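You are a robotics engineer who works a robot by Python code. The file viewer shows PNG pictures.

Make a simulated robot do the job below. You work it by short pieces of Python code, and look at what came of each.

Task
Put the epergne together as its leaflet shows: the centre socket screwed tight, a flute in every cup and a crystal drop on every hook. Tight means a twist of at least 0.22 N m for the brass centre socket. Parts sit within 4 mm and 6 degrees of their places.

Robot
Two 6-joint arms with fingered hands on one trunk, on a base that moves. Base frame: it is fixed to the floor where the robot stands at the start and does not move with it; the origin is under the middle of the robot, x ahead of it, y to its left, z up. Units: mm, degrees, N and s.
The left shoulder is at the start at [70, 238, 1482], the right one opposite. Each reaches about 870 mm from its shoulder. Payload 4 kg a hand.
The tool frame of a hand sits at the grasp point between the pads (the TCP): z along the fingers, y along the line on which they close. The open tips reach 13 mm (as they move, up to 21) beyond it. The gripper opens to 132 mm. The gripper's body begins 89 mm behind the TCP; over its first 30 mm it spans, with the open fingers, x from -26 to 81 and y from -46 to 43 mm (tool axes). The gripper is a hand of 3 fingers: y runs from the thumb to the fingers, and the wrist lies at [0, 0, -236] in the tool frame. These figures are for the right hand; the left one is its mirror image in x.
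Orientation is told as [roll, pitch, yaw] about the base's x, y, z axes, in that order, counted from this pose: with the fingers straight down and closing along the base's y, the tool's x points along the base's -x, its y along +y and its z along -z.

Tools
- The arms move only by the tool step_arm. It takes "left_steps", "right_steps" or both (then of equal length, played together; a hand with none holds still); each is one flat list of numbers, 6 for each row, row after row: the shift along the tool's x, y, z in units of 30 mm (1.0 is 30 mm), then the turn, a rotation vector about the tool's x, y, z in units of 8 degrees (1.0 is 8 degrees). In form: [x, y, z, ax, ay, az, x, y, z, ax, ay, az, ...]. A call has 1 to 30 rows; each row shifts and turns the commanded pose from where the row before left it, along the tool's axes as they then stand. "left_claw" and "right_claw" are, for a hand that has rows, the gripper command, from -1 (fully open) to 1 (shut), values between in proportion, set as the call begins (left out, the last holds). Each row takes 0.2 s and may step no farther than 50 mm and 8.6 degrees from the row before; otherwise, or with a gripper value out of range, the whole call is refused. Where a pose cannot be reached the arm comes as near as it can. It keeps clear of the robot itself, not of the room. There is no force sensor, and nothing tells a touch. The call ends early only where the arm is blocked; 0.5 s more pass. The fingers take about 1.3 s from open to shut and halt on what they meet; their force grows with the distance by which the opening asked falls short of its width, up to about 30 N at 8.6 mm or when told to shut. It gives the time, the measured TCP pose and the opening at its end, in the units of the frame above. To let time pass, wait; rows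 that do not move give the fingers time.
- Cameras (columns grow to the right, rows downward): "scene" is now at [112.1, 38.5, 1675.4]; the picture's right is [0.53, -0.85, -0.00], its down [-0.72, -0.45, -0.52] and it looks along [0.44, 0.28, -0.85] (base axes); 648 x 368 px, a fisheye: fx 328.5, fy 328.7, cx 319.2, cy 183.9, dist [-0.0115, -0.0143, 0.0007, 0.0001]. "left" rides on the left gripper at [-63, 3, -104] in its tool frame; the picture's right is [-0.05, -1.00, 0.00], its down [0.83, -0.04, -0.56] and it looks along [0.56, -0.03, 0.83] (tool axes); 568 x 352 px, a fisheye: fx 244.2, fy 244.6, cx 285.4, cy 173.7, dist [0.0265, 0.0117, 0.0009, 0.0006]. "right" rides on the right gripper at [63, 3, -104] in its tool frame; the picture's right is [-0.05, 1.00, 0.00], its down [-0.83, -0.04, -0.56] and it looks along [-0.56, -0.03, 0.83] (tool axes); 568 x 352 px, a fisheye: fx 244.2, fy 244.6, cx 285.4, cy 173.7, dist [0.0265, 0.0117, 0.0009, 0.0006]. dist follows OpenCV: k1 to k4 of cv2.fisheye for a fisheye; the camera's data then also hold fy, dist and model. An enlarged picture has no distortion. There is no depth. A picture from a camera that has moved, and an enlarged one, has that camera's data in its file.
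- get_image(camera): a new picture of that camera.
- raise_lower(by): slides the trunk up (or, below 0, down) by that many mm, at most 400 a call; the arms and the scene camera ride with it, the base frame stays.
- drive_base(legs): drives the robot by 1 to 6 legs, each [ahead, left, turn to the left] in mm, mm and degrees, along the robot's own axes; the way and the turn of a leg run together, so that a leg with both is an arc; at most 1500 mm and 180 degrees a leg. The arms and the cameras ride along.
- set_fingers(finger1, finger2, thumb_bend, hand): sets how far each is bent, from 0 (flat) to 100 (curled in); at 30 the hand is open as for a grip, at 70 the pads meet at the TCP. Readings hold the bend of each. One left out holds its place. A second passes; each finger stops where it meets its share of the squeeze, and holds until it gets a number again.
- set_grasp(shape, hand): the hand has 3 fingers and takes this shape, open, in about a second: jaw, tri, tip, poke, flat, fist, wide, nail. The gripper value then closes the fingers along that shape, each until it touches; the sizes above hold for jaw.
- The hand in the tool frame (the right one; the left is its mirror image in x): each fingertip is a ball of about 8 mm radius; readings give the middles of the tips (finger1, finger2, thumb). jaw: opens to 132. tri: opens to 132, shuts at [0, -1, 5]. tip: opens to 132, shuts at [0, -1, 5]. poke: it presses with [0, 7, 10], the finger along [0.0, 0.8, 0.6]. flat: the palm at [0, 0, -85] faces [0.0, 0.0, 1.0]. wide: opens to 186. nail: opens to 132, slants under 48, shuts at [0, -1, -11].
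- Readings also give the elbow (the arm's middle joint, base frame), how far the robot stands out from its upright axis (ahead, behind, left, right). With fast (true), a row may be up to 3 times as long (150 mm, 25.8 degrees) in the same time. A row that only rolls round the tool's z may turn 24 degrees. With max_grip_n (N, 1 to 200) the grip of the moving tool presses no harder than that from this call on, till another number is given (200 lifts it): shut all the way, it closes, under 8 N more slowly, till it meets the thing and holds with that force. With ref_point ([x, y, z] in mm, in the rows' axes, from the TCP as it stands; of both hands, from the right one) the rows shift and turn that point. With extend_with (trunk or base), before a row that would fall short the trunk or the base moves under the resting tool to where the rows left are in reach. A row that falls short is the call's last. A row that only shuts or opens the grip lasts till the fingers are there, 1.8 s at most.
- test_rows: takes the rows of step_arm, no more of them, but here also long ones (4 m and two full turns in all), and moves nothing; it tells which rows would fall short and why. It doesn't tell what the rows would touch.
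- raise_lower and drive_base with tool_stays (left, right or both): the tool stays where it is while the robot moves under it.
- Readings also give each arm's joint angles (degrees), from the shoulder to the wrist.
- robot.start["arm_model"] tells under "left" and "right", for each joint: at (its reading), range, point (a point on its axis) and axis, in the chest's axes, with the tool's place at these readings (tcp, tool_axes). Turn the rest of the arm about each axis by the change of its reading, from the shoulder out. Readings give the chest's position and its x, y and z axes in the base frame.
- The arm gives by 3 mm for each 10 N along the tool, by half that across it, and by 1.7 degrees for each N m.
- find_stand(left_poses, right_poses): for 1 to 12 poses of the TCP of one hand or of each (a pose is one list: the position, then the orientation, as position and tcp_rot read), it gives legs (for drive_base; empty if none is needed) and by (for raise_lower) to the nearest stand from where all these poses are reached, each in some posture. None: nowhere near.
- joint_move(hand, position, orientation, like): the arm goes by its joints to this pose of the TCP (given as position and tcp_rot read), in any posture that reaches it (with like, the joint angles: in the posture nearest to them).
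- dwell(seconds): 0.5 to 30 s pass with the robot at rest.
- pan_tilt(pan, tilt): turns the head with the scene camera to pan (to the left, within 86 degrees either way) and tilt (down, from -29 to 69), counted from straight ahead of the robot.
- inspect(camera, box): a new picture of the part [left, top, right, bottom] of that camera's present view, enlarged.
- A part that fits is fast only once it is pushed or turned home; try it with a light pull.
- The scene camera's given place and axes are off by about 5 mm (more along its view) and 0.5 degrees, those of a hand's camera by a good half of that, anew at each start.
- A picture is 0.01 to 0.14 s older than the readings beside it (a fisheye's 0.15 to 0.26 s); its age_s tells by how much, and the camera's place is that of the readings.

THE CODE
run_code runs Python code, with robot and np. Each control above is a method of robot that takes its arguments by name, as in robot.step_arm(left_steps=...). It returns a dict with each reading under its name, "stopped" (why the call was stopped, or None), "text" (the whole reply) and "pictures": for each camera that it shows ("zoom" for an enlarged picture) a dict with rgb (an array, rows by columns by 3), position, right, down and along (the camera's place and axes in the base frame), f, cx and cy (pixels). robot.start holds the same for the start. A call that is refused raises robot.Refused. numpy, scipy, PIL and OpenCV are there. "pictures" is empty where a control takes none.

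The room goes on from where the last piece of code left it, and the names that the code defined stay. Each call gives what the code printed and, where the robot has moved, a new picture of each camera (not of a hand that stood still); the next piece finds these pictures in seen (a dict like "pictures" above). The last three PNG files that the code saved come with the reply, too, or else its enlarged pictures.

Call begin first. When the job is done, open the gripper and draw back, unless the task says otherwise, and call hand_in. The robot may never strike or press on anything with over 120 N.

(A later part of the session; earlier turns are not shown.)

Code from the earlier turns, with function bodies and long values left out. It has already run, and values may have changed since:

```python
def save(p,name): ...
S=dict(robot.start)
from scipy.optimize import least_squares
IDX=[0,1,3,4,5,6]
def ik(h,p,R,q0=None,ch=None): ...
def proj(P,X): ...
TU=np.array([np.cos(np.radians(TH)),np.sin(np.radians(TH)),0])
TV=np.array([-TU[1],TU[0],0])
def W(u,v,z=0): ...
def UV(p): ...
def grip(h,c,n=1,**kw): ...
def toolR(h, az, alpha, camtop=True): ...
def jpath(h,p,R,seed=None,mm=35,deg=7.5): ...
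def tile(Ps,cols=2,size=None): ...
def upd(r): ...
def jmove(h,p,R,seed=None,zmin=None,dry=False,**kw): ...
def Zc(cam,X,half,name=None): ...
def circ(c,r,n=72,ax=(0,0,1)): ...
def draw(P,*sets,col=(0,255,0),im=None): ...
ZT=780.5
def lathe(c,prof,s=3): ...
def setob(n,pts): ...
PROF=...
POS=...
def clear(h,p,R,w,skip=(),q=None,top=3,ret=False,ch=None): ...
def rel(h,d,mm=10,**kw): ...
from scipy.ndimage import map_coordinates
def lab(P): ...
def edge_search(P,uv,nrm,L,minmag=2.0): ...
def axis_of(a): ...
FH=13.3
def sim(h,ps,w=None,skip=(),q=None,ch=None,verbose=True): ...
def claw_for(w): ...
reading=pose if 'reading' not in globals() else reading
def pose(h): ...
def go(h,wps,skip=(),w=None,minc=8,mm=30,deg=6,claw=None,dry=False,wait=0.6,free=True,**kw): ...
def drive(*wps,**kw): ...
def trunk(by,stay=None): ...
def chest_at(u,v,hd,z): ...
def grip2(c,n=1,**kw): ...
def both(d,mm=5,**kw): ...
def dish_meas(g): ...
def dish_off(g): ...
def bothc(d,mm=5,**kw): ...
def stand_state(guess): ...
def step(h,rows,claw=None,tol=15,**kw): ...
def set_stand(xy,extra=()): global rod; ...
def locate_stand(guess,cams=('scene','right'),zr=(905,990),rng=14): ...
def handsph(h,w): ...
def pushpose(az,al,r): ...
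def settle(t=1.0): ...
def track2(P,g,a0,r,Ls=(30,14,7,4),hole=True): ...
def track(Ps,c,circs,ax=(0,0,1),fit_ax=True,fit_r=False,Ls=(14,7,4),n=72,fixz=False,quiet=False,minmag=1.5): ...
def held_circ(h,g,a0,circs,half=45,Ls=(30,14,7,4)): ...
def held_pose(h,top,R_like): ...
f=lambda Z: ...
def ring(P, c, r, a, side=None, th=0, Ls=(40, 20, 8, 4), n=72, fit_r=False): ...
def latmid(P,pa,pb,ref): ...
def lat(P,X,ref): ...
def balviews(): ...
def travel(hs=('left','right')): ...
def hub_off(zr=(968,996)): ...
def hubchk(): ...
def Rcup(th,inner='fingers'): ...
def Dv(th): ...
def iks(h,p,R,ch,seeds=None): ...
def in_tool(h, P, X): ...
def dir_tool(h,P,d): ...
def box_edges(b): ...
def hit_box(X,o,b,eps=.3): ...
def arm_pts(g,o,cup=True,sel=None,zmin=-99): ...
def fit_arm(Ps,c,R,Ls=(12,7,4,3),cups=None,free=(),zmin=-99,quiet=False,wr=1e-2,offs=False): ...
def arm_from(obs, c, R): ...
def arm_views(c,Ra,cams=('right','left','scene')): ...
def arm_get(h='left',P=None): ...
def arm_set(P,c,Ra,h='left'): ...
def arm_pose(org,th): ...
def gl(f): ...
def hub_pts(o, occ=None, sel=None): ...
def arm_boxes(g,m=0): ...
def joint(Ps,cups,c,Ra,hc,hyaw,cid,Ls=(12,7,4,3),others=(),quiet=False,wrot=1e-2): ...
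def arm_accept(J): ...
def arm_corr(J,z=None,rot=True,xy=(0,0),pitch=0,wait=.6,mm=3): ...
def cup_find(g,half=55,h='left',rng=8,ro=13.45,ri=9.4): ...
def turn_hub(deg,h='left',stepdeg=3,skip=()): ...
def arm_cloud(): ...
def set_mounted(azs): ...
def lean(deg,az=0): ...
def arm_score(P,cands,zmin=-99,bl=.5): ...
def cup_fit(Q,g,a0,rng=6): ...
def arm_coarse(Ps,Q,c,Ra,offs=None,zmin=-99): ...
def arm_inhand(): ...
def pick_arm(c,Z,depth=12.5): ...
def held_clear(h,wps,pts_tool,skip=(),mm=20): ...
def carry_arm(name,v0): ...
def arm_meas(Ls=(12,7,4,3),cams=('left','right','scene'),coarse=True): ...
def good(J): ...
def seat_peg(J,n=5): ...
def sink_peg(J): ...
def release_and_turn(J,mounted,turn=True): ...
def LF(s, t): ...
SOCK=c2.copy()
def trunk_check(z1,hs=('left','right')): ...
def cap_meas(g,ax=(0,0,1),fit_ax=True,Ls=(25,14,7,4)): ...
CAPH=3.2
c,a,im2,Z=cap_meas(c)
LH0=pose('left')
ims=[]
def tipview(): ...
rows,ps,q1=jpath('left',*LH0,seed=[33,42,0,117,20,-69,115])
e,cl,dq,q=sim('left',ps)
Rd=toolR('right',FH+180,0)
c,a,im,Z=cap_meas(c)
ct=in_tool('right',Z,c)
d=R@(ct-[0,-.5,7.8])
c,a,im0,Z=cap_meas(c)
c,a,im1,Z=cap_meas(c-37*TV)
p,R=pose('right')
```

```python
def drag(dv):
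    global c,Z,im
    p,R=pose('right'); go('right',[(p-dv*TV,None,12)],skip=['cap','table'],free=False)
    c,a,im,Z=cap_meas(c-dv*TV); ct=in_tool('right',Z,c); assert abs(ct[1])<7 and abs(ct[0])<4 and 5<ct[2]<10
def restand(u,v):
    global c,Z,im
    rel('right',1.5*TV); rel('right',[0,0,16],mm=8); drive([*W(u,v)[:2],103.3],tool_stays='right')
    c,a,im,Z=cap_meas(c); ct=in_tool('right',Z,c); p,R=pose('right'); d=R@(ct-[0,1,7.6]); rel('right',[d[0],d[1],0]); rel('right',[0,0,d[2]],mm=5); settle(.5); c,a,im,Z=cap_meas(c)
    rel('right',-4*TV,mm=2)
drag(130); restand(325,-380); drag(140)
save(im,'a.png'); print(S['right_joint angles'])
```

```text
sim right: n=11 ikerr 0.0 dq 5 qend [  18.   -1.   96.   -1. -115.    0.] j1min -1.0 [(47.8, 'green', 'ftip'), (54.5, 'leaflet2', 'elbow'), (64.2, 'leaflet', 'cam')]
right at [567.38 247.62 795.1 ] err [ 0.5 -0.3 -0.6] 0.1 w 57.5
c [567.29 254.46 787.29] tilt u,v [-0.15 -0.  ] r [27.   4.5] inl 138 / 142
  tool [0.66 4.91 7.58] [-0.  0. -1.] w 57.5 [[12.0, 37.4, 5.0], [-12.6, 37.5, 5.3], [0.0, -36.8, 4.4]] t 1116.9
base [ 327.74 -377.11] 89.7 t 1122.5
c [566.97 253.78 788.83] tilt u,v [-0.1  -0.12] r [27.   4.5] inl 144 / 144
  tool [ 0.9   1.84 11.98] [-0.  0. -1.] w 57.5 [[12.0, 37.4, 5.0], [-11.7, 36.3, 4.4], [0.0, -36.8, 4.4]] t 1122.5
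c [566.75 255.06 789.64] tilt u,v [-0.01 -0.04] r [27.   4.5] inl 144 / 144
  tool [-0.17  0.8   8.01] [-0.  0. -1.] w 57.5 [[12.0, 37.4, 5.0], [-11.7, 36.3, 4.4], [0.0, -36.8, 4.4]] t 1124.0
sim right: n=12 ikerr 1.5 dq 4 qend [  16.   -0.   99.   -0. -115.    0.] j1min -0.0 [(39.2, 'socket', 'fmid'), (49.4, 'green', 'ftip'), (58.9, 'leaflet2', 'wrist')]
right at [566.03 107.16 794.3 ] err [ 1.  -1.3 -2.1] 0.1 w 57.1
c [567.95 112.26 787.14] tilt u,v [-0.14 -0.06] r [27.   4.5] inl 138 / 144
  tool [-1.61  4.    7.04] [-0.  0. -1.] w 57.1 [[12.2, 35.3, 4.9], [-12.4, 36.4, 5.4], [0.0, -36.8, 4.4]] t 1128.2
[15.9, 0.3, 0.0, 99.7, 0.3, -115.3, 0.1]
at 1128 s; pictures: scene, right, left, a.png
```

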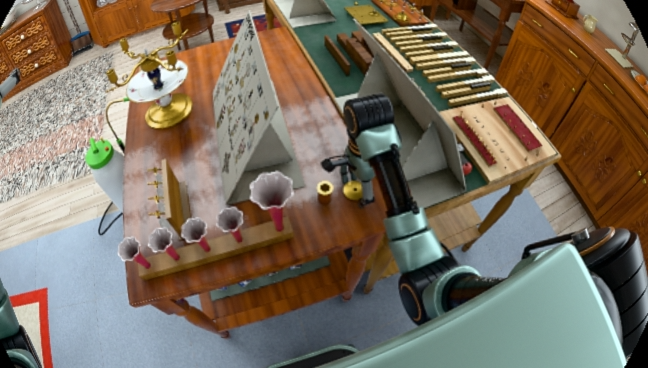

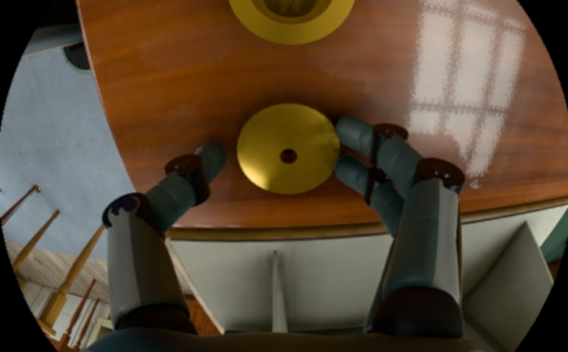

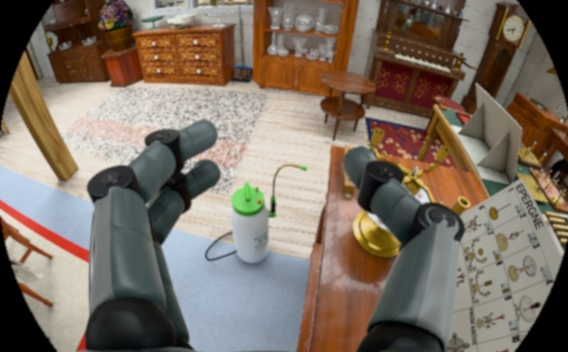

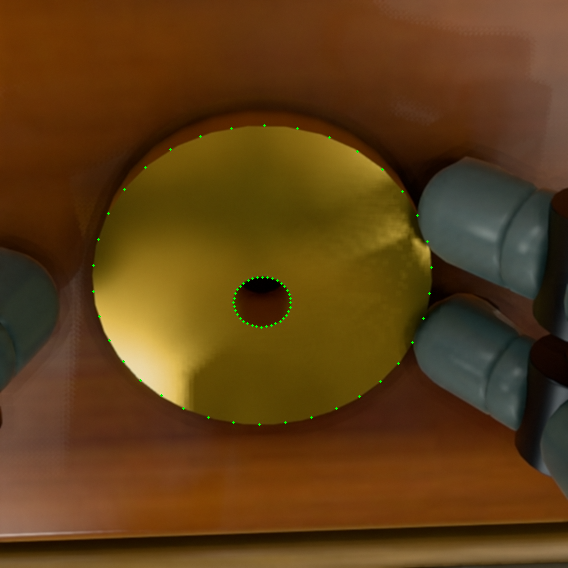

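```python
CAP=c.copy(); POS['cap']=np.array([*c[:2],ZT]); PROF['cap']=[(0,0),(27,0),(27,8),(4.5,11.2)]; setob('cap',lathe(POS['cap'],PROF['cap']))
POS['socket']=np.array([*SOCK[:2],ZT]); PROF['socket']=[(0,0),(17,0),(17,50),(11.4,50)]; setob('socket',lathe(POS['socket'],PROF['socket']))
rel('right',3*TV); trunk(70)
drive([*W(262,-490)[:2],103.3],tool_stays='right')
Rh=np.column_stack([-TU,[0,0,1],TV]); print(np.linalg.det(Rh))
for z in (1290,1240):
  ch=chest_at(262,-490,90,z); print(z)
  for nm,p,R in [('sock',W(494,115,818),toolR('right',FH+90,0)),('sock hi',W(494,115,865),toolR('right',FH+90,0)),('sock2',W(494,30,818),toolR('right',FH+90,0)),('sock2 hi',W(494,30,880),toolR('right',FH+90,0)),('cap',W(566,112,796),Rd),('cap2',W(566,3,796),Rd),('pinch',W(566,-14,785),Rh),('pinchback',W(566,-70,785),Rh),('put',W(494,0,840),Rh),('putback',W(494,-50,840),Rh)]:
    q,e=ik('right',p,R,[20,0,0,90,0,-60 if R is not Rh else 30,0 if R is Rd or R is Rh else 90],ch); print(' ',nm,round(e,1),q[IDX].round(0),end=' '); clear('right',p,R,50,q=q,ch=ch,skip=['cap','table','socket'])
```

```text
chest z 1292.4 L [ -87.17  275.03 1299.6 ] R [566.68 109.47 865.1 ]
base [ 261.56 -495.36] 90.7 t 1135.0
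1.0
1290
  sock 0.0 [ 38.  -1.  57.  -1. -95.  90.] [(24.6, 'leaflet', 'wrist'), (44.3, 'tall', 'tbase'), (48.8, 'fluterack', 'tmid')]
  sock hi 0.0 [  39.   -1.   65.   -1. -103.   90.] [(31.1, 'tall', 'tbase'), (40.3, 'leaflet', 'wrist'), (77.0, 'fluterack', 'ttip')]
  sock2 0.0 [  20.   -1.   85.   -1. -105.   90.] [(38.8, 'tall', 'tbase'), (45.7, 'fluterack', 'tmid'), (89.9, 'leaflet', 'wrist')]
  sock2 hi 1.7 [  23.   -1.   92.   -1. -115.   90.] [(20.9, 'tall', 'tbase'), (85.4, 'fluterack', 'ttip'), (95.5, 'leaflet', 'cam')]
  cap 0.0 [ 38.   7.  53.   5. -91.  -4.] [(48.8, 'green', 'ftip'), (58.3, 'leaflet2', 'wrist'), (83.8, 'tall', 'cam')]
  cap2 0.0 [  15.   10.   87.   10. -102.   -1.] [(48.8, 'green', 'ftip'), (58.0, 'leaflet2', 'wrist'), (89.4, 'tall', 'cam')]
  pinch 0.0 [-19.   9.  76.   5.  33.   4.] [(59.8, 'green', 'ftip'), (128.2, 'leaflet2', 'ftip'), (154.6, 'fluterack', 'ftip')]
  pinchback 0.0 [-28.   9.  81.   7.  37.   2.] [(91.2, 'green', 'ftip'), (175.1, 'leaflet2', 'ftip'), (180.9, 'fluterack', 'ftip')]
  put 0.0 [-23.  -1.  91.  -1.  21.   0.] [(93.6, 'fluterack', 'ttip'), (96.9, 'tall', 'ftip'), (131.2, 'green', 'tmid')]
  putback 0.0 [-31.  -1.  96.  -1.  25.   0.] [(122.3, 'fluterack', 'ttip'), (126.5, 'tall', 'ftip'), (144.7, 'green', 'ttip')]
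1240
  sock 0.0 [  39.   -1.   65.   -1. -104.   90.] [(24.6, 'leaflet', 'wrist'), (44.3, 'tall', 'tbase'), (48.8, 'fluterack', 'tmid')]
  sock hi 0.0 [  41.   -1.   70.   -1. -111.   90.] [(31.1, 'tall', 'tbase'), (40.3, 'leaflet', 'wrist'), (77.0, 'fluterack', 'ttip')]
  sock2 0.0 [  23.   -1.   91.   -1. -113.   90.] [(38.8, 'tall', 'tbase'), (45.7, 'fluterack', 'tmid'), (89.9, 'leaflet', 'wrist')]
  sock2 hi 33.8 [  23.   -2.   98.   -2. -115.   90.] [(20.9, 'tall', 'tbase'), (85.4, 'fluterack', 'ttip'), (95.5, 'leaflet', 'cam')]
  cap 0.0 [  38.    8.   62.    6. -100.   -4.] [(48.8, 'green', 'ftip'), (58.3, 'leaflet2', 'wrist'), (83.8, 'tall', 'cam')]
  cap2 0.0 [  17.   11.   94.   12. -111.    1.] [(48.8, 'green', 'ftip'), (58.0, 'leaflet2', 'wrist'), (89.4, 'tall', 'cam')]
  pinch 0.0 [-25.  11.  90.  11.  24.  -0.] [(59.8, 'green', 'ftip'), (128.2, 'leaflet2', 'ftip'), (154.6, 'fluterack', 'ftip')]
  pinchback 0.0 [-33.  12.  95.  13.  29.  -2.] [(91.2, 'green', 'ftip'), (175.1, 'leaflet2', 'ftip'), (180.9, 'fluterack', 'ftip')]
  put 0.0 [-26.  -1. 103.  -3.  13.   1.] [(93.6, 'fluterack', 'ttip'), (96.9, 'tall', 'ftip'), (131.2, 'green', 'tmid')]
  putback 0.0 [-35.  -2. 108.  -3.  17.   2.] [(122.3, 'fluterack', 'ttip'), (126.5, 'tall', 'ftip'), (144.7, 'green', 'ttip')]
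at 1135 s; pictures: scene, right, left
```

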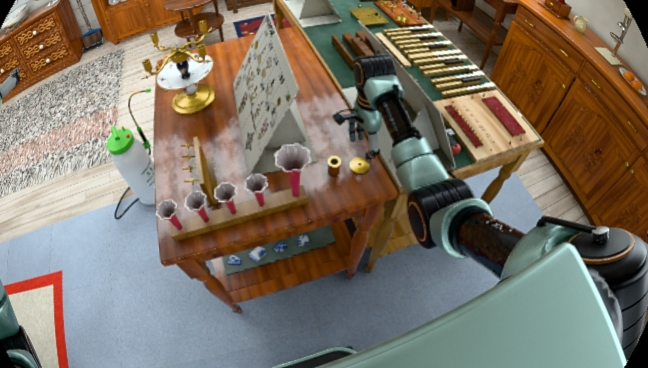

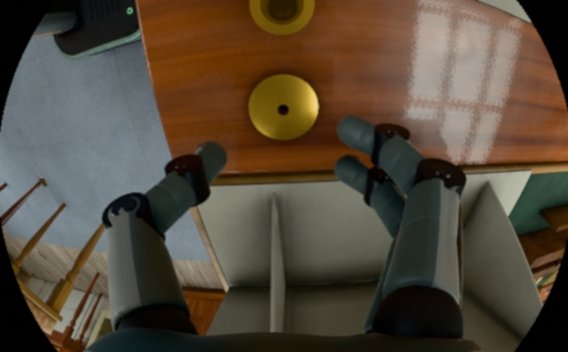

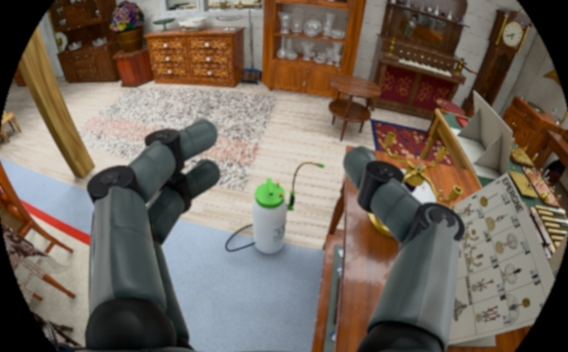

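```python
Rs=toolR('right',FH+100,8)
go('right',[(W(545,100,875),toolR('right',FH+130,5)),(np.array([*SOCK[:2],856]),Rs)],claw=claw_for(54),deg=7,minc=12)
def sock_meas(g,h='right',rng=8,half=65):
    c,a,im,Z=cup_find(g,half,h,rng,17,11.4); print('  tool',in_tool(h,Z,c),dir_tool(h,Z,a).round(3),'w',S[h+'_width'],'t',S['clock']); return c,a,im,Z
c,a,im,Z=sock_meas(SOCK); save(im,'a.png')
```

```text
sim right: n=13 ikerr 0.0 dq 7 qend [ 31.   0.  75.   2. -98.  81.] j1min 0.0 [(19.0, 'socket', 'ttip'), (26.9, 'tall', 'tbase'), (53.1, 'cap', 'ftip')]
right at [493.12 114.74 855.8 ] err [-0.8 -0.6 -0.2] 0.2 w 54.3
c [494.38 115.55 829.6 ] tilt u,v [-0.11  0.1 ] r [17.  11.4] inl 144 / 144
  tool [-3.47 -0.32 25.97] [ 0.14  0.   -0.99] w 54.3 t 1138.8
at 1139 s; pictures: scene, right, a.png
```

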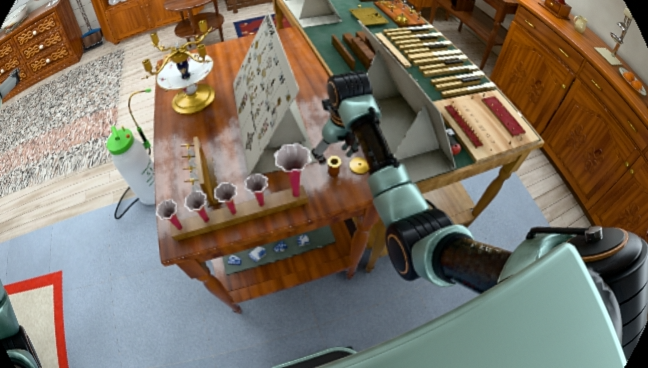

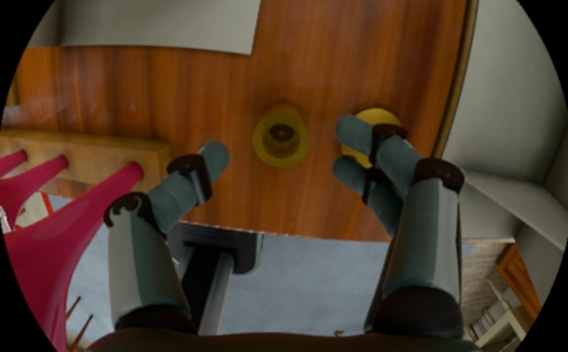

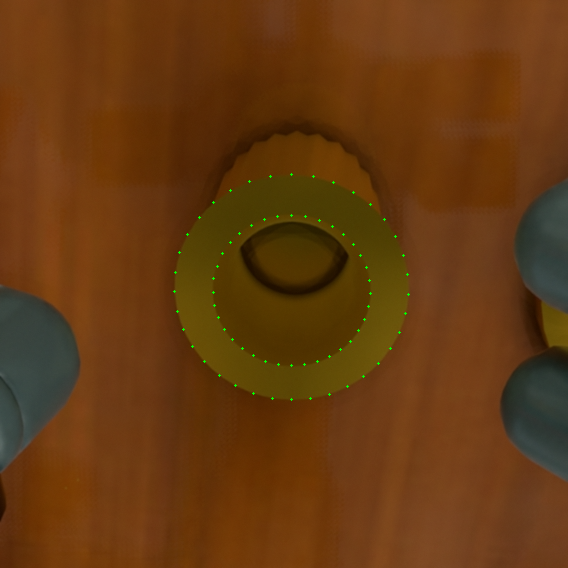

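```python
p,R=pose('right'); ct=in_tool('right',Z,c); d=R@(ct-[0,-.8,4.7])+[0,0,-15]
rel('right',[d[0],d[1],0]); rel('right',[0,0,d[2]],mm=8); settle(.5)
c,a,im0,Z=sock_meas(c)
grip('right',claw_for(24),n=6); settle(.5); c,a,im1,Z=sock_meas(c)
rel('right',[0,0,5],mm=2.5); rel('right',-64*TV+6*TU,mm=10); settle(.5); c,a,im2,Z=sock_meas(c-64*TV+6*TU+[0,0,5])
save(tile([im0,im1,im2],3,450),'a.png')
```

```text
c [494.04 114.68 829.19] tilt u,v [-0.19 -0.1 ] r [17.  11.4] inl 144 / 144
  tool [  2.38  -0.55 -11.43] [ 0.14  0.   -0.99] w 54.3 t 1141.2
right width 24.6 bend [63.0, 63.0, 62.0] tips [[11.9, 18.7, 4.3], [-11.6, 19.6, 4.7], [0.2, -21.0, 3.8]]
c [495.71 115.07 829.52] tilt u,v [ 0.03 -0.3 ] r [17.  11.4] inl 143 / 144
  tool [  2.46   1.26 -11.65] [ 0.14  0.   -0.99] w 24.3 t 1144.2
c [502.53  51.63 834.64] tilt u,v [1.45 1.65] r [17.  11.4] inl 144 / 144
  tool [  2.72   1.77 -10.94] [ 0.16  0.03 -0.99] w 24.4 t 1147.8
at 1148 s; pictures: scene, right, a.png
```

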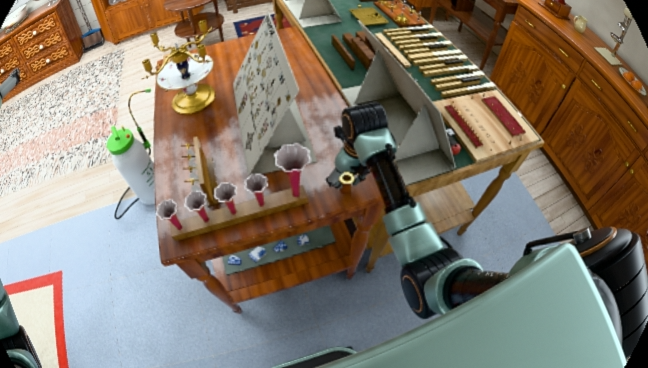

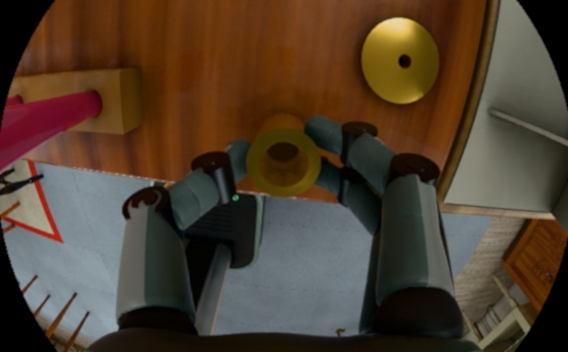

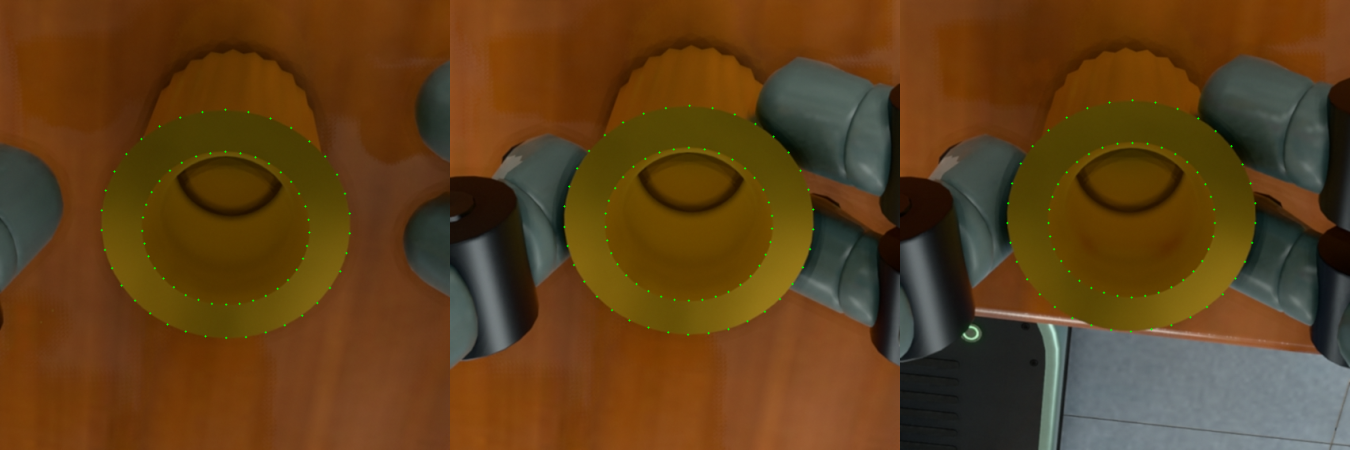

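```python
rel('right',[0,0,-5],mm=1.5); grip('right',claw_for(32),n=2); grip('right',claw_for(56),n=2); settle(.5)
c,a,im,Z=sock_meas(c-[0,0,5]); SOCK=c.copy(); POS['socket']=np.array([*SOCK[:2],ZT]); setob('socket',lathe(POS['socket'],PROF['socket']))
p,R=pose('right')
go('right',[(p+[0,0,34],None,12),(W(545,90,868),toolR('right',FH+130,5)),(np.array([*CAP[:2],840]),Rd)],deg=7,minc=6)
c,a,im,Z=cap_meas(CAP); E1=Zc('right',W(560,0,ZT),40); E2=Zc('scene',W(560,0,ZT),30)
save(tile([draw(E,[W(u_,0,ZT) for u_ in range(500,640,10)]) for E in(E1,E2)],2,640),'a.png')
```

```text
right width 31.9 bend [60.0, 60.0, 60.0] tips [[12.3, 24.2, 5.5], [-12.1, 24.0, 5.5], [0.1, -24.3, 4.0]]
right width 55.6 bend [53.0, 53.0, 53.0] tips [[12.0, 35.9, 5.4], [-12.3, 36.5, 5.8], [-0.9, -36.8, 4.5]]
c [500.27  50.35 830.63] tilt u,v [-0.17  0.02] r [17.  11.4] inl 141 / 143
  tool [  1.43  -0.03 -10.58] [ 0.14 -0.   -0.99] w 55.4 t 1151.6
sim right: n=16 ikerr 0.0 dq 7 qend [ 38.   8.  61.   7. -98.  -4.] j1min 1.0 [(10.3, 'socket', 'ttip'), (34.7, 'tall', 'tbase'), (35.1, 'table', 'ftip')]
right at [566.85 113.23 840.3 ] err [-1.3  0.7  0.3] 0.1 w 55.4
c [568.28 111.25 787.88] tilt u,v [0.   0.05] r [27.   4.5] inl 144 / 144
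  tool [ 0.11 -1.95 52.23] [-0. -0. -1.] w 55.4 [[12.0, 35.9, 5.4], [-12.3, 36.5, 5.8], [-0.9, -36.8, 4.5]] t 1156.0
at 1156 s; pictures: scene, right, a.png
```

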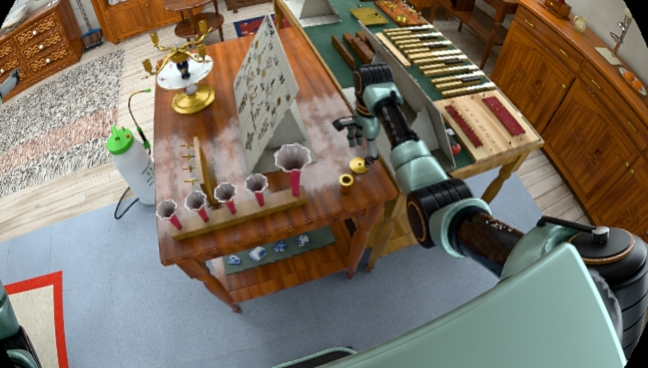

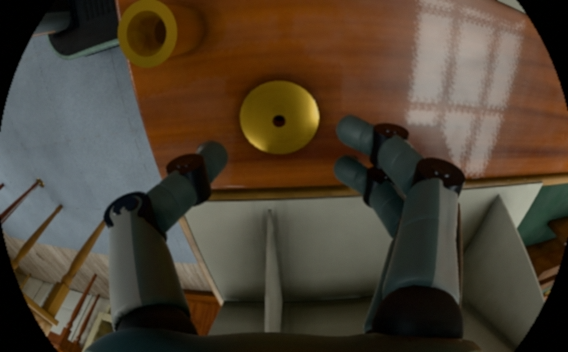

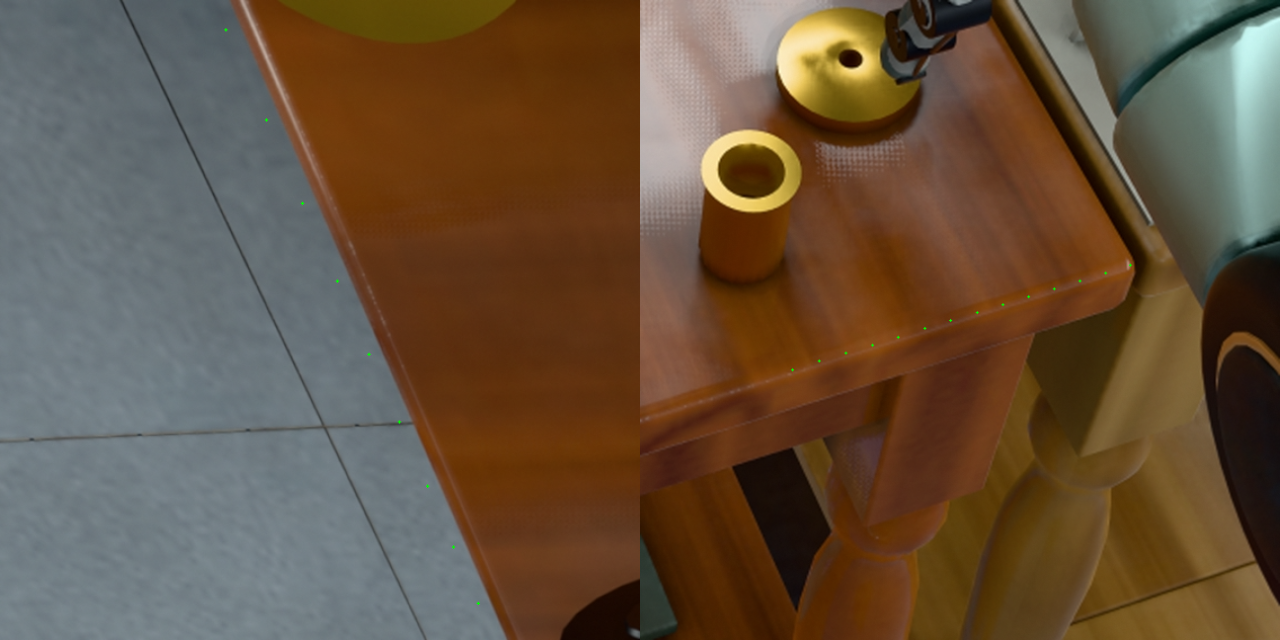

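```python
ct=in_tool('right',Z,c); p,R=pose('right'); d=R@(ct-[0,0,7.6]); rel('right',[d[0],d[1],0]); rel('right',[0,0,d[2]],mm=7); settle(.6)
c,a,im,Z=cap_meas(c); rel('right',-4*TV,mm=2)
p,R=pose('right'); go('right',[(p-90*TV,None,9)],skip=['cap','table'],free=False)
c,a,im,Z=cap_meas(c-90*TV)
def edge_v(Z,u0,z=ZT-2):
    out=[]
    for u_ in (u0-40,u0-34,u0+34,u0+40):
        vs=np.arange(-8,8,.1); uv=proj(Z,np.array([W(u_,v_,z) for v_ in vs])); I=lab(Z); val=np.stack([map_coordinates(I[...,k],[uv[:,1],uv[:,0]],order=1) for k in range(3)],-1)
        out.append(vs[np.argmax(np.linalg.norm(np.gradient(val[:,1:],axis=0),axis=1))])
    return np.array(out)
print(edge_v(Z,UV(c)[0]),UV(Z['position'])); save(im,'a.png')
```

```text
c [567.48 110.62 787.69] tilt u,v [-0.2  -0.13] r [27.   4.5] inl 143 / 144
  tool [ 0.32 -0.56  7.36] [ 0. -0. -1.] w 55.4 [[11.6, 35.5, 6.1], [-11.9, 35.2, 5.3], [-0.9, -36.8, 4.5]] t 1158.9
sim right: n=10 ikerr 0.0 dq 3 qend [  17.   11.   84.   10. -101.   -1.] j1min 8.0 [(27.6, 'socket', 'fmid'), (47.3, 'green', 'ftip'), (56.4, 'leaflet2', 'wrist')]
right at [567.58  17.19 795.1 ] err [-0.   0.6 -0.4] 0.1 w 56.0
c [568.08  21.88 787.54] tilt u,v [-0.3  -0.02] r [27.   4.5] inl 139 / 144
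  tool [-0.77  4.11  7.47] [ 0.01 -0.   -1.  ] w 56.0 [[12.1, 35.8, 5.0], [-11.9, 35.2, 5.3], [-0.9, -36.8, 4.5]] t 1162.7
[0.7 0.8 1.  0.9] [506.85  23.22 899.64]
at 1163 s; pictures: scene, right, a.png
```

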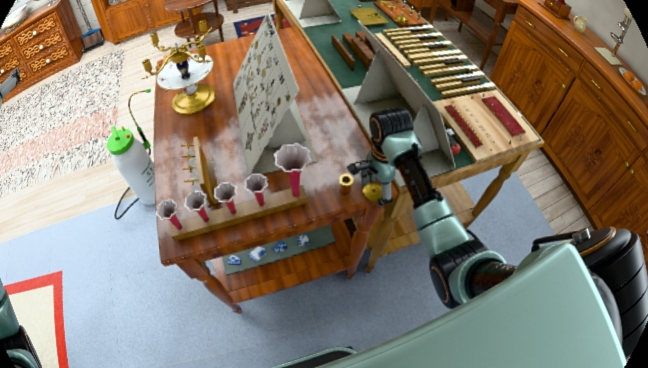

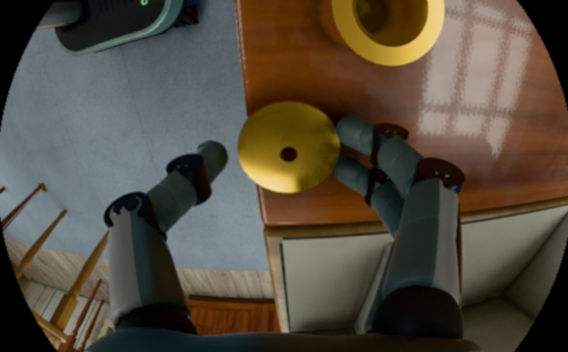

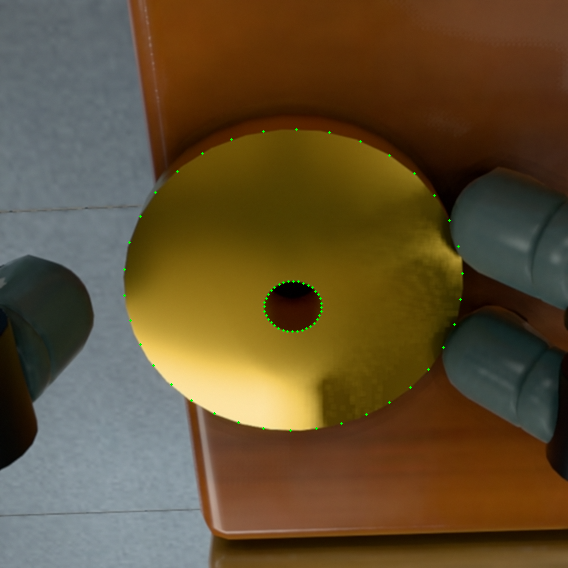

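```python
rel('right',-9*TV,mm=1.5); settle(.6); c,a,im,Z=cap_meas(c-9*TV); ins=UV(c)[1]-edge_v(Z,UV(c)[0]).mean(); print('inside',ins)
rel('right',-(ins-9.2)*TV,mm=1); settle(.6); c,a,im,Z=cap_meas(c-3*TV); ins=UV(c)[1]-edge_v(Z,UV(c)[0]).mean(); print('inside',ins)
rel('right',3*TV,mm=3); rel('right',[0,0,30],mm=8); settle(.6)
c,a,im,Z=cap_meas(c); ins=UV(c)[1]-edge_v(Z,UV(c)[0]).mean(); print('inside',ins); save(im,'a.png')
CAP=c.copy(); POS['cap']=np.array([*c[:2],ZT]); setob('cap',lathe(POS['cap'],PROF['cap']))
pb=np.array([*CAP[:2],ZT+5.3])-75*TV
rows,ps,q1=jpath('right',pb,Rh,seed=[-28,9,0,81,7,37,2]); sim('right',ps); print(np.array([UV(a_) for a_,_ in ps]).round())
```

```text
c [569.96  15.24 786.86] tilt u,v [-0.36  0.2 ] r [27.   4.5] inl 140 / 143
  tool [-0.95  4.77  7.62] [ 0.01  0.   -1.  ] w 56.2 [[12.7, 36.1, 5.3], [-11.9, 35.2, 5.3], [-0.9, -36.8, 4.5]] t 1164.8
inside 14.29023704655884
c [570.09   7.01 786.83] tilt u,v [-0.39  0.21] r [27.   4.5] inl 140 / 144
  tool [-1.33  4.36  7.2 ] [ 0.01  0.   -1.  ] w 56.3 [[12.7, 36.1, 5.3], [-12.2, 36.3, 5.0], [-0.9, -36.8, 4.5]] t 1166.8
inside 8.389455320203396
c [569.82   8.53 787.54] tilt u,v [-0.37 -0.06] r [27.   4.5] inl 144 / 144
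  tool [-0.63  0.38 36.82] [ 0.01 -0.   -1.  ] w 55.9 [[12.7, 36.1, 5.3], [-12.2, 36.3, 5.0], [-0.9, -36.8, 4.5]] t 1169.1
inside 7.830916162648988
sim right: n=13 ikerr 0.0 dq 11 qend [-27.  10.  80.   8.  37.   2.] j1min 10.0 [(-12.9, 'cap', 'tbase'), (-9.8, 'table', 'fmid'), (11.5, 'socket', 'cam')]
[[568.  20. 798.]
 [569.  33. 776.]
 [570.  43. 757.]
 [571.  50. 743.]
 [572.  53. 733.]
 [572.  53. 727.]
 [573.  49. 725.]
 [574.  40. 727.]
 [574.  28. 733.]
 [573.  11. 742.]
 [572. -11. 754.]
 [571. -36. 769.]
 [570. -66. 786.]]
at 1169 s; pictures: scene, right, a.png
```

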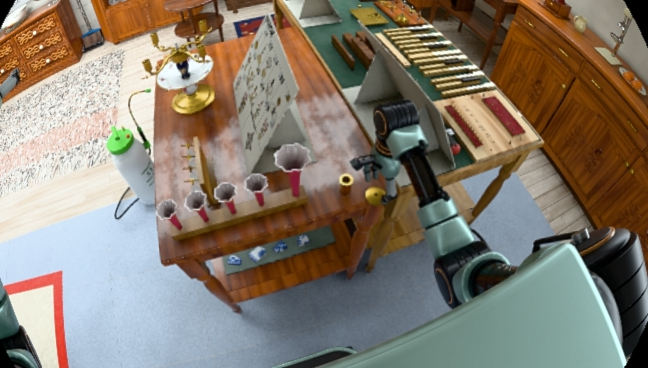

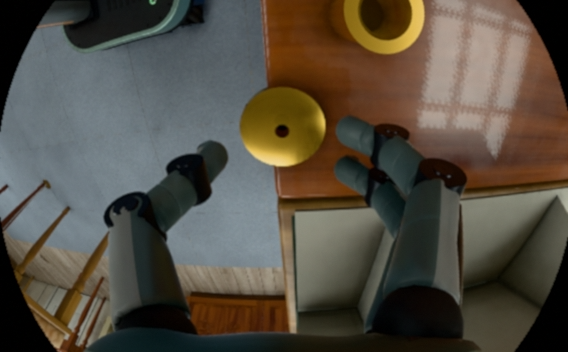

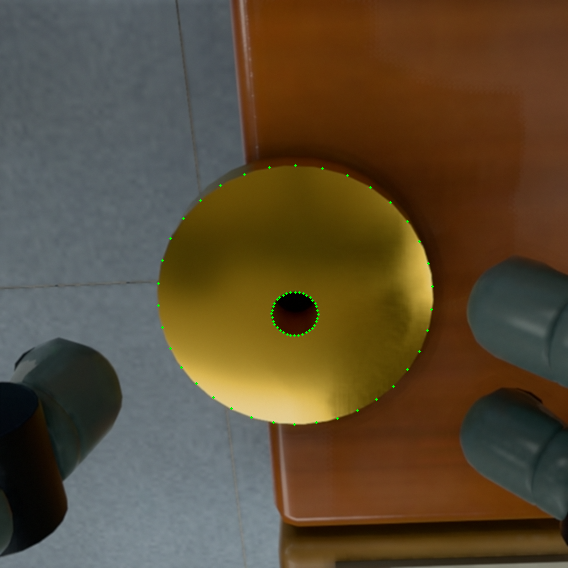

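```python
p,R=pose('right'); Rm=lean(35,90)@Rd
go('right',[(p+[0,0,25],None,10),(W(570,-40,875),lean(18,90)@Rd),(W(570,-130,870),Rm)],minc=12)
pb=np.array([*CAP[:2],ZT+5.3])-130*TV
rows,ps,q1=jpath('right',pb,Rh,seed=[-28,9,0,81,7,37,2]); e,cl,dq,q=sim('right',ps); print(np.array([UV(a_) for a_,_ in ps]).round())
if cl>30: jmove('right',pb,Rh,seed=[-28,9,0,81,7,37,2]); grip('right',claw_for(40),n=2); go('right',[(pb+60*TV,None,20)])
```

```text
sim right: n=11 ikerr 0.0 dq 10 qend [-39.  42. 138.  12. -60.  35.] j1min 12.0 [(30.4, 'socket', 'ftip'), (32.5, 'cap', 'ftip'), (39.8, 'table', 'ftip')]
right at [ 571.39 -128.8   869.3 ] err [ 1.1  1.5 -0.7] 0.2 w 55.9
sim right: n=8 ikerr 0.0 dq 13 qend [-34.  11.  83.  10.  41.   2.] j1min 11.0 [(51.0, 'cap', 'ftip'), (67.2, 'table', 'ftip'), (82.8, 'green', 'ftip')]
[[ 569. -106.  851.]
 [ 571.  -88.  835.]
 [ 574.  -76.  822.]
 [ 576.  -72.  810.]
 [ 578.  -74.  801.]
 [ 579.  -83.  794.]
 [ 576.  -99.  789.]
 [ 570. -121.  786.]]
right p [1001.4 -102.5  784.7] rpy [90.  -0.2 13.4] w 55.5 q [-34.5  10.3   0.   82.7   9.3  41.8   1.4] t 1174.7
right width 39.6 bend [58.0, 58.0, 58.0] tips [[12.4, 26.9, 5.4], [-12.4, 27.3, 4.5], [-0.7, -29.4, 4.2]]
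sim right: n=3 ikerr 0.0 dq 3 qend [-26.  10.  79.   8.  37.   3.] j1min 10.0 [(36.5, 'cap', 'ttip'), (49.0, 'table', 'ttip'), (81.1, 'green', 'ftip')]
right at [569.97 -61.37 784.4 ] err [ 0.1  0.1 -1.4] 0.2 w 40.2
at 1178 s; pictures: scene, right
```

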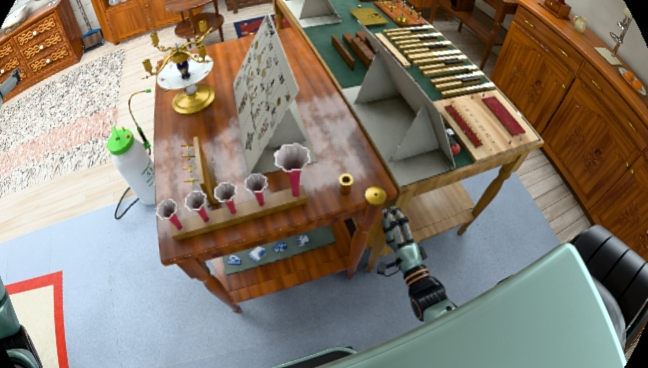

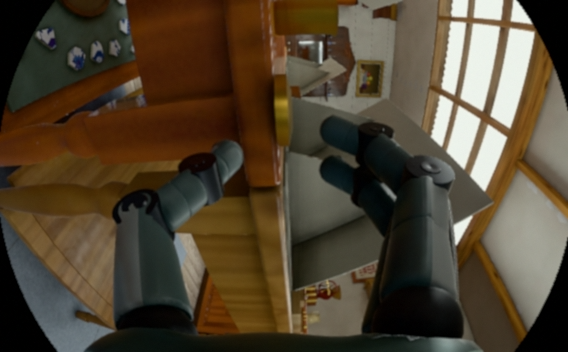

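```python
grip('right',claw_for(30),n=2)
p,R=pose('right'); go('right',[(W(UV(CAP)[0],-26,ZT+5.3),None,10)],skip=['cap','table'])
def cap_draw(Z,c,a=(0,0,1)):
    a=np.array(a,float); return draw(Z,circ(c,27,48,a),circ(c-8*a,27,48,a))
p,R=pose('right'); T=np.array(S['right_fingertips'])@R.T+p
Zr=Zc('right',CAP-12*TV,60); Zs_=Zc('scene',CAP-15*TV,27)
save(tile([draw(Zr,T,col=(255,0,0),im=cap_draw(Zr,CAP)),draw(Zs_,T,col=(255,0,0),im=cap_draw(Zs_,CAP))],2,700),'a.png')
```

```text
right width 30.9 bend [61.0, 61.0, 61.0] tips [[11.7, 22.3, 4.8], [-11.9, 23.3, 4.9], [-0.1, -24.2, 4.1]]
sim right: n=4 ikerr 0.0 dq 1 qend [-21.  10.  77.   7.  34.   3.] j1min 10.0 [(57.5, 'green', 'ftip'), (66.2, 'socket', 'ftip'), (133.8, 'leaflet2', 'ftip')]
right at [568.62 -25.8  785.3 ] err [-1.2 -0.1 -0.5] 0.2 w 29.9
at 1181 s; pictures: scene, right, a.png
```

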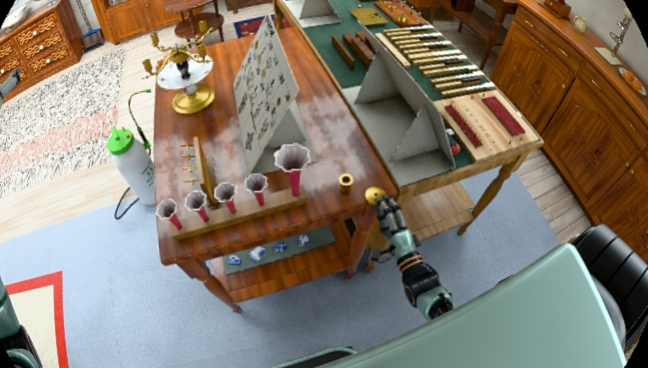

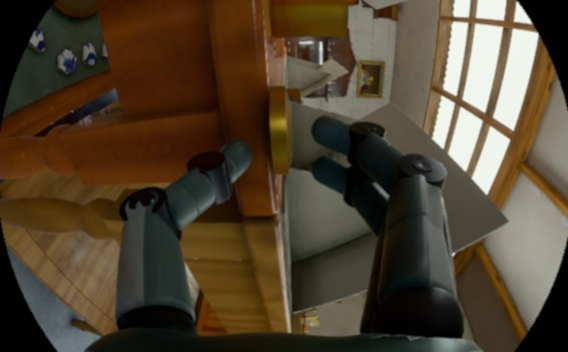

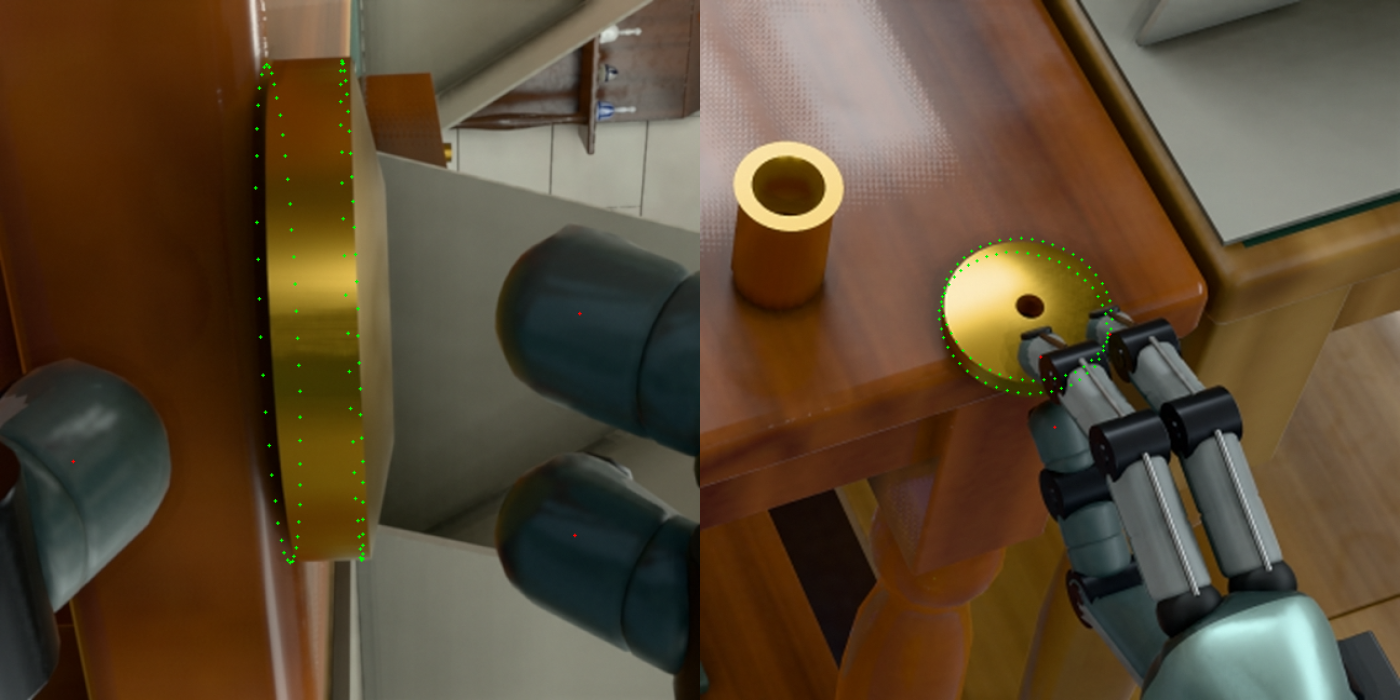

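```python
rel('right',12.4*TV+[0,0,.4],mm=2.5); settle(.6)
def two(X):
    p,R=pose('right'); return [Zc('right',X,60),Zc('scene',X,27)]
A=two(CAP-12*TV); print(reading('right')[0]-pose('right')[0])
grip('right',claw_for(1.5),n=6); settle(.5); B_=two(CAP-12*TV)
rel('right',[0,0,3.5],mm=1.2); settle(.8); C_=two(CAP-12*TV); print(S['right_width'],S['right_fingertips'])
save(tile([A[0],B_[0],C_[0],A[1],B_[1],C_[1]],3,520),'a.png')
```

```text
[ 0.74 -2.53 -1.88]
right width 7.4 bend [69.0, 69.0, 69.0] tips [[11.6, 11.0, 4.0], [-12.0, 11.9, 5.2], [0.3, -9.1, 2.7]]
7.4 [[11.6, 11.0, 4.0], [-12.0, 11.9, 5.2], [0.3, -9.1, 2.7]]
at 1188 s; pictures: scene, right, a.png
```

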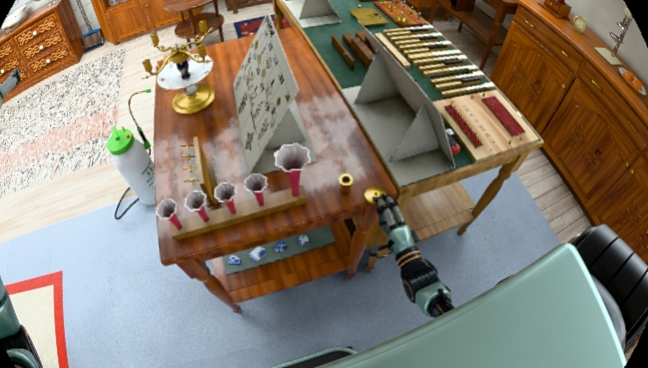

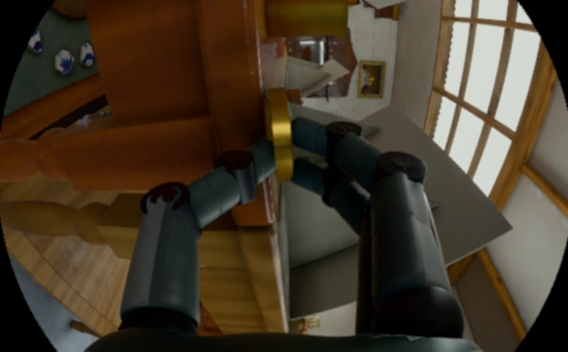

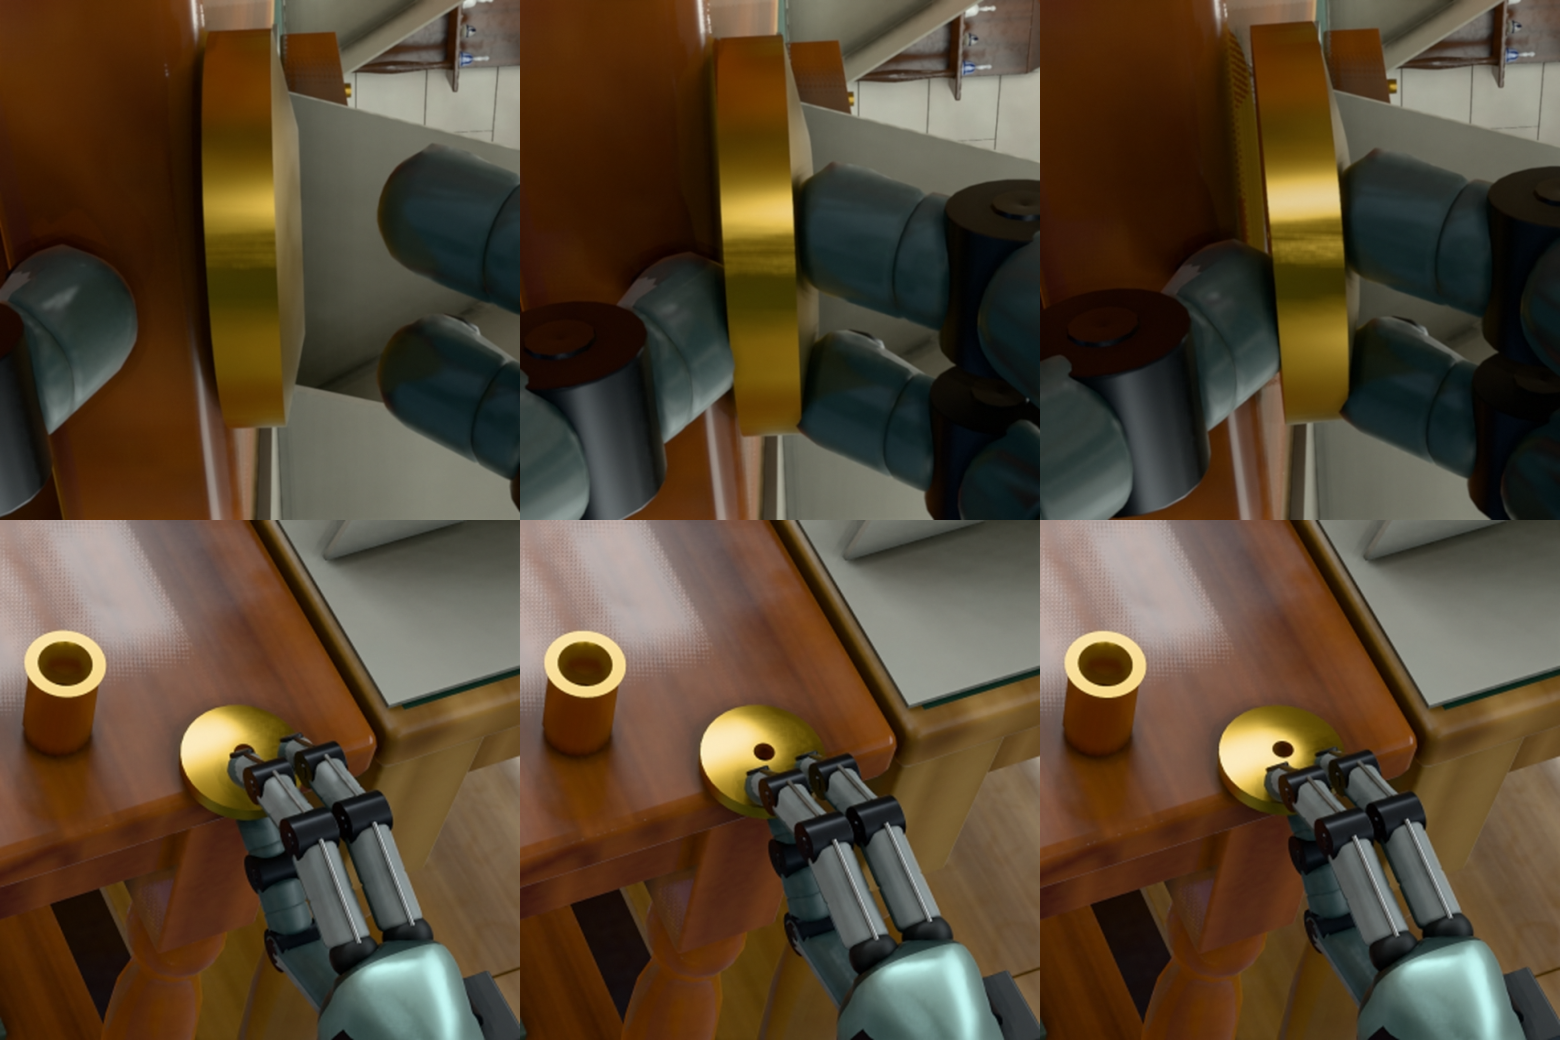

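```python
def cap_fit(Ps,c,a,Ls=(14,8,5,3)):
    a=np.array(a,float); x=np.r_[c,a[:2]/a[2],np.zeros(3*len(Ps))]; x0=x.copy(); n=60
    def pts(x,i,j):
        ax=axis_of(x[3:5]); r,o=((27,0),(27,-8),(4.5,CAPH))[j]; return circ(x[:3]+ax*o+x[5+3*i:8+3*i],r,n,ax)
    for L in Ls:
        E=[]; ax=axis_of(x[3:5])
        for i,P in enumerate(Ps):
            v=P['position']-x[:3]; v/=np.linalg.norm(v); el=v@ax
            for j in range(3):
                X=pts(x,i,j); near=((X-X.mean(0))@v)>4
                vis=near if j==1 or (j==0 and el<.25) else np.full(n,el>.25)
                if j==2: vis=vis&(np.arange(n)%2==0)
                uv=proj(P,X); t=np.roll(uv,-1,0)-np.roll(uv,1,0); t/=np.linalg.norm(t,axis=1)[:,None]; nr=np.c_[t[:,1],-t[:,0]]
                pm=np.linalg.norm(proj(P,x[:3]+P['right'])-proj(P,x[:3])); e,ok=edge_search(P,uv,nr,max(2.5,round(L*min(1.5,pm/6)*2)/2),1.2); E.append((i,j,e,nr,ok&vis))
        def f(y):
            r=np.concatenate([((proj(Ps[i],pts(y,i,j))-e)*nr).sum(1)[ok] for i,j,e,nr,ok in E]); return np.r_[np.sign(r)*np.sqrt(np.log1p(r**2)),(y[:5]-x0[:5])*1e-2,y[5:]*1.]
        x=least_squares(f,x,x_scale=np.r_[1,1,1,.03,.03,np.ones(3*len(Ps))]).x
    ax=axis_of(x[3:5]); print('cap',UV(x[:3]),'tilt u,v',np.degrees([np.arcsin(ax@TU),np.arcsin(ax@TV)]).round(1),'offs',x[5:].round(1))
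    ims=[draw(P,*[pts(x,i,j)[ok] for ii,j,e,nr,ok in E if ii==i]) for i,P in enumerate(Ps)]
    return x[:3]+x[5:8],ax,ims
def cap_pinch(g=None,a=None):
    p,R=pose('right')
    if g is None: g,a=p+R@CP[0],R@CP[1]
    Ps=[Zc('right',g,70),Zc('scene',g,27)]; c,a,ims=cap_fit(Ps,g,a,Ls=(24,14,8,5,3)); CP[:]=[in_tool('right',Ps[0],c),dir_tool('right',Ps[0],a)]
    print('   tool',CP[0].round(2),CP[1].round(3),'w',S['right_width'],S['right_fingertips'],'t',S['clock']); return c,a,ims
CP=[None,None]
c,a,ims=cap_pinch(CAP+[0,0,2],np.array([0,0,1.])+.05*TV)
rel('right',[0,0,7]+3*TV,mm=2); settle(.6)
c,a,ims2=cap_pinch(); settle(1.5); c,a,ims3=cap_pinch()
save(tile([ims[0],ims2[0],ims3[0],ims[1],ims2[1],ims3[1]],3,520),'a.png')
```

```text
cap [568.76   7.44 790.43] tilt u,v [0.1 5.9] offs [-0.1 -0.1 -0.   0.1  0.1  0. ]
   tool [ 2.17  3.   22.4 ] [-0.    0.99  0.1 ] w 7.4 [[11.6, 11.0, 4.0], [-12.0, 11.9, 5.2], [0.3, -9.1, 2.7]] t 1187.5
cap [568.34  12.44 798.66] tilt u,v [-0.1  7.9] offs [-0.2  0.3  0.4  0.2 -0.3 -0.4]
   tool [ 2.26  2.47 22.28] [0.   0.99 0.14] w 7.2 [[11.6, 11.0, 4.0], [-12.0, 11.9, 5.2], [0.3, -9.1, 2.7]] t 1189.3
cap [568.9   12.68 798.66] tilt u,v [0.2 7.7] offs [-0.2  0.5  0.4  0.2 -0.5 -0.4]
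   tool [ 2.22  2.32 22.47] [-0.    0.99  0.13] w 6.7 [[11.6, 11.0, 4.0], [-11.8, 10.6, 5.0], [0.3, -9.1, 2.7]] t 1190.8
at 1191 s; pictures: scene, right, a.png
```

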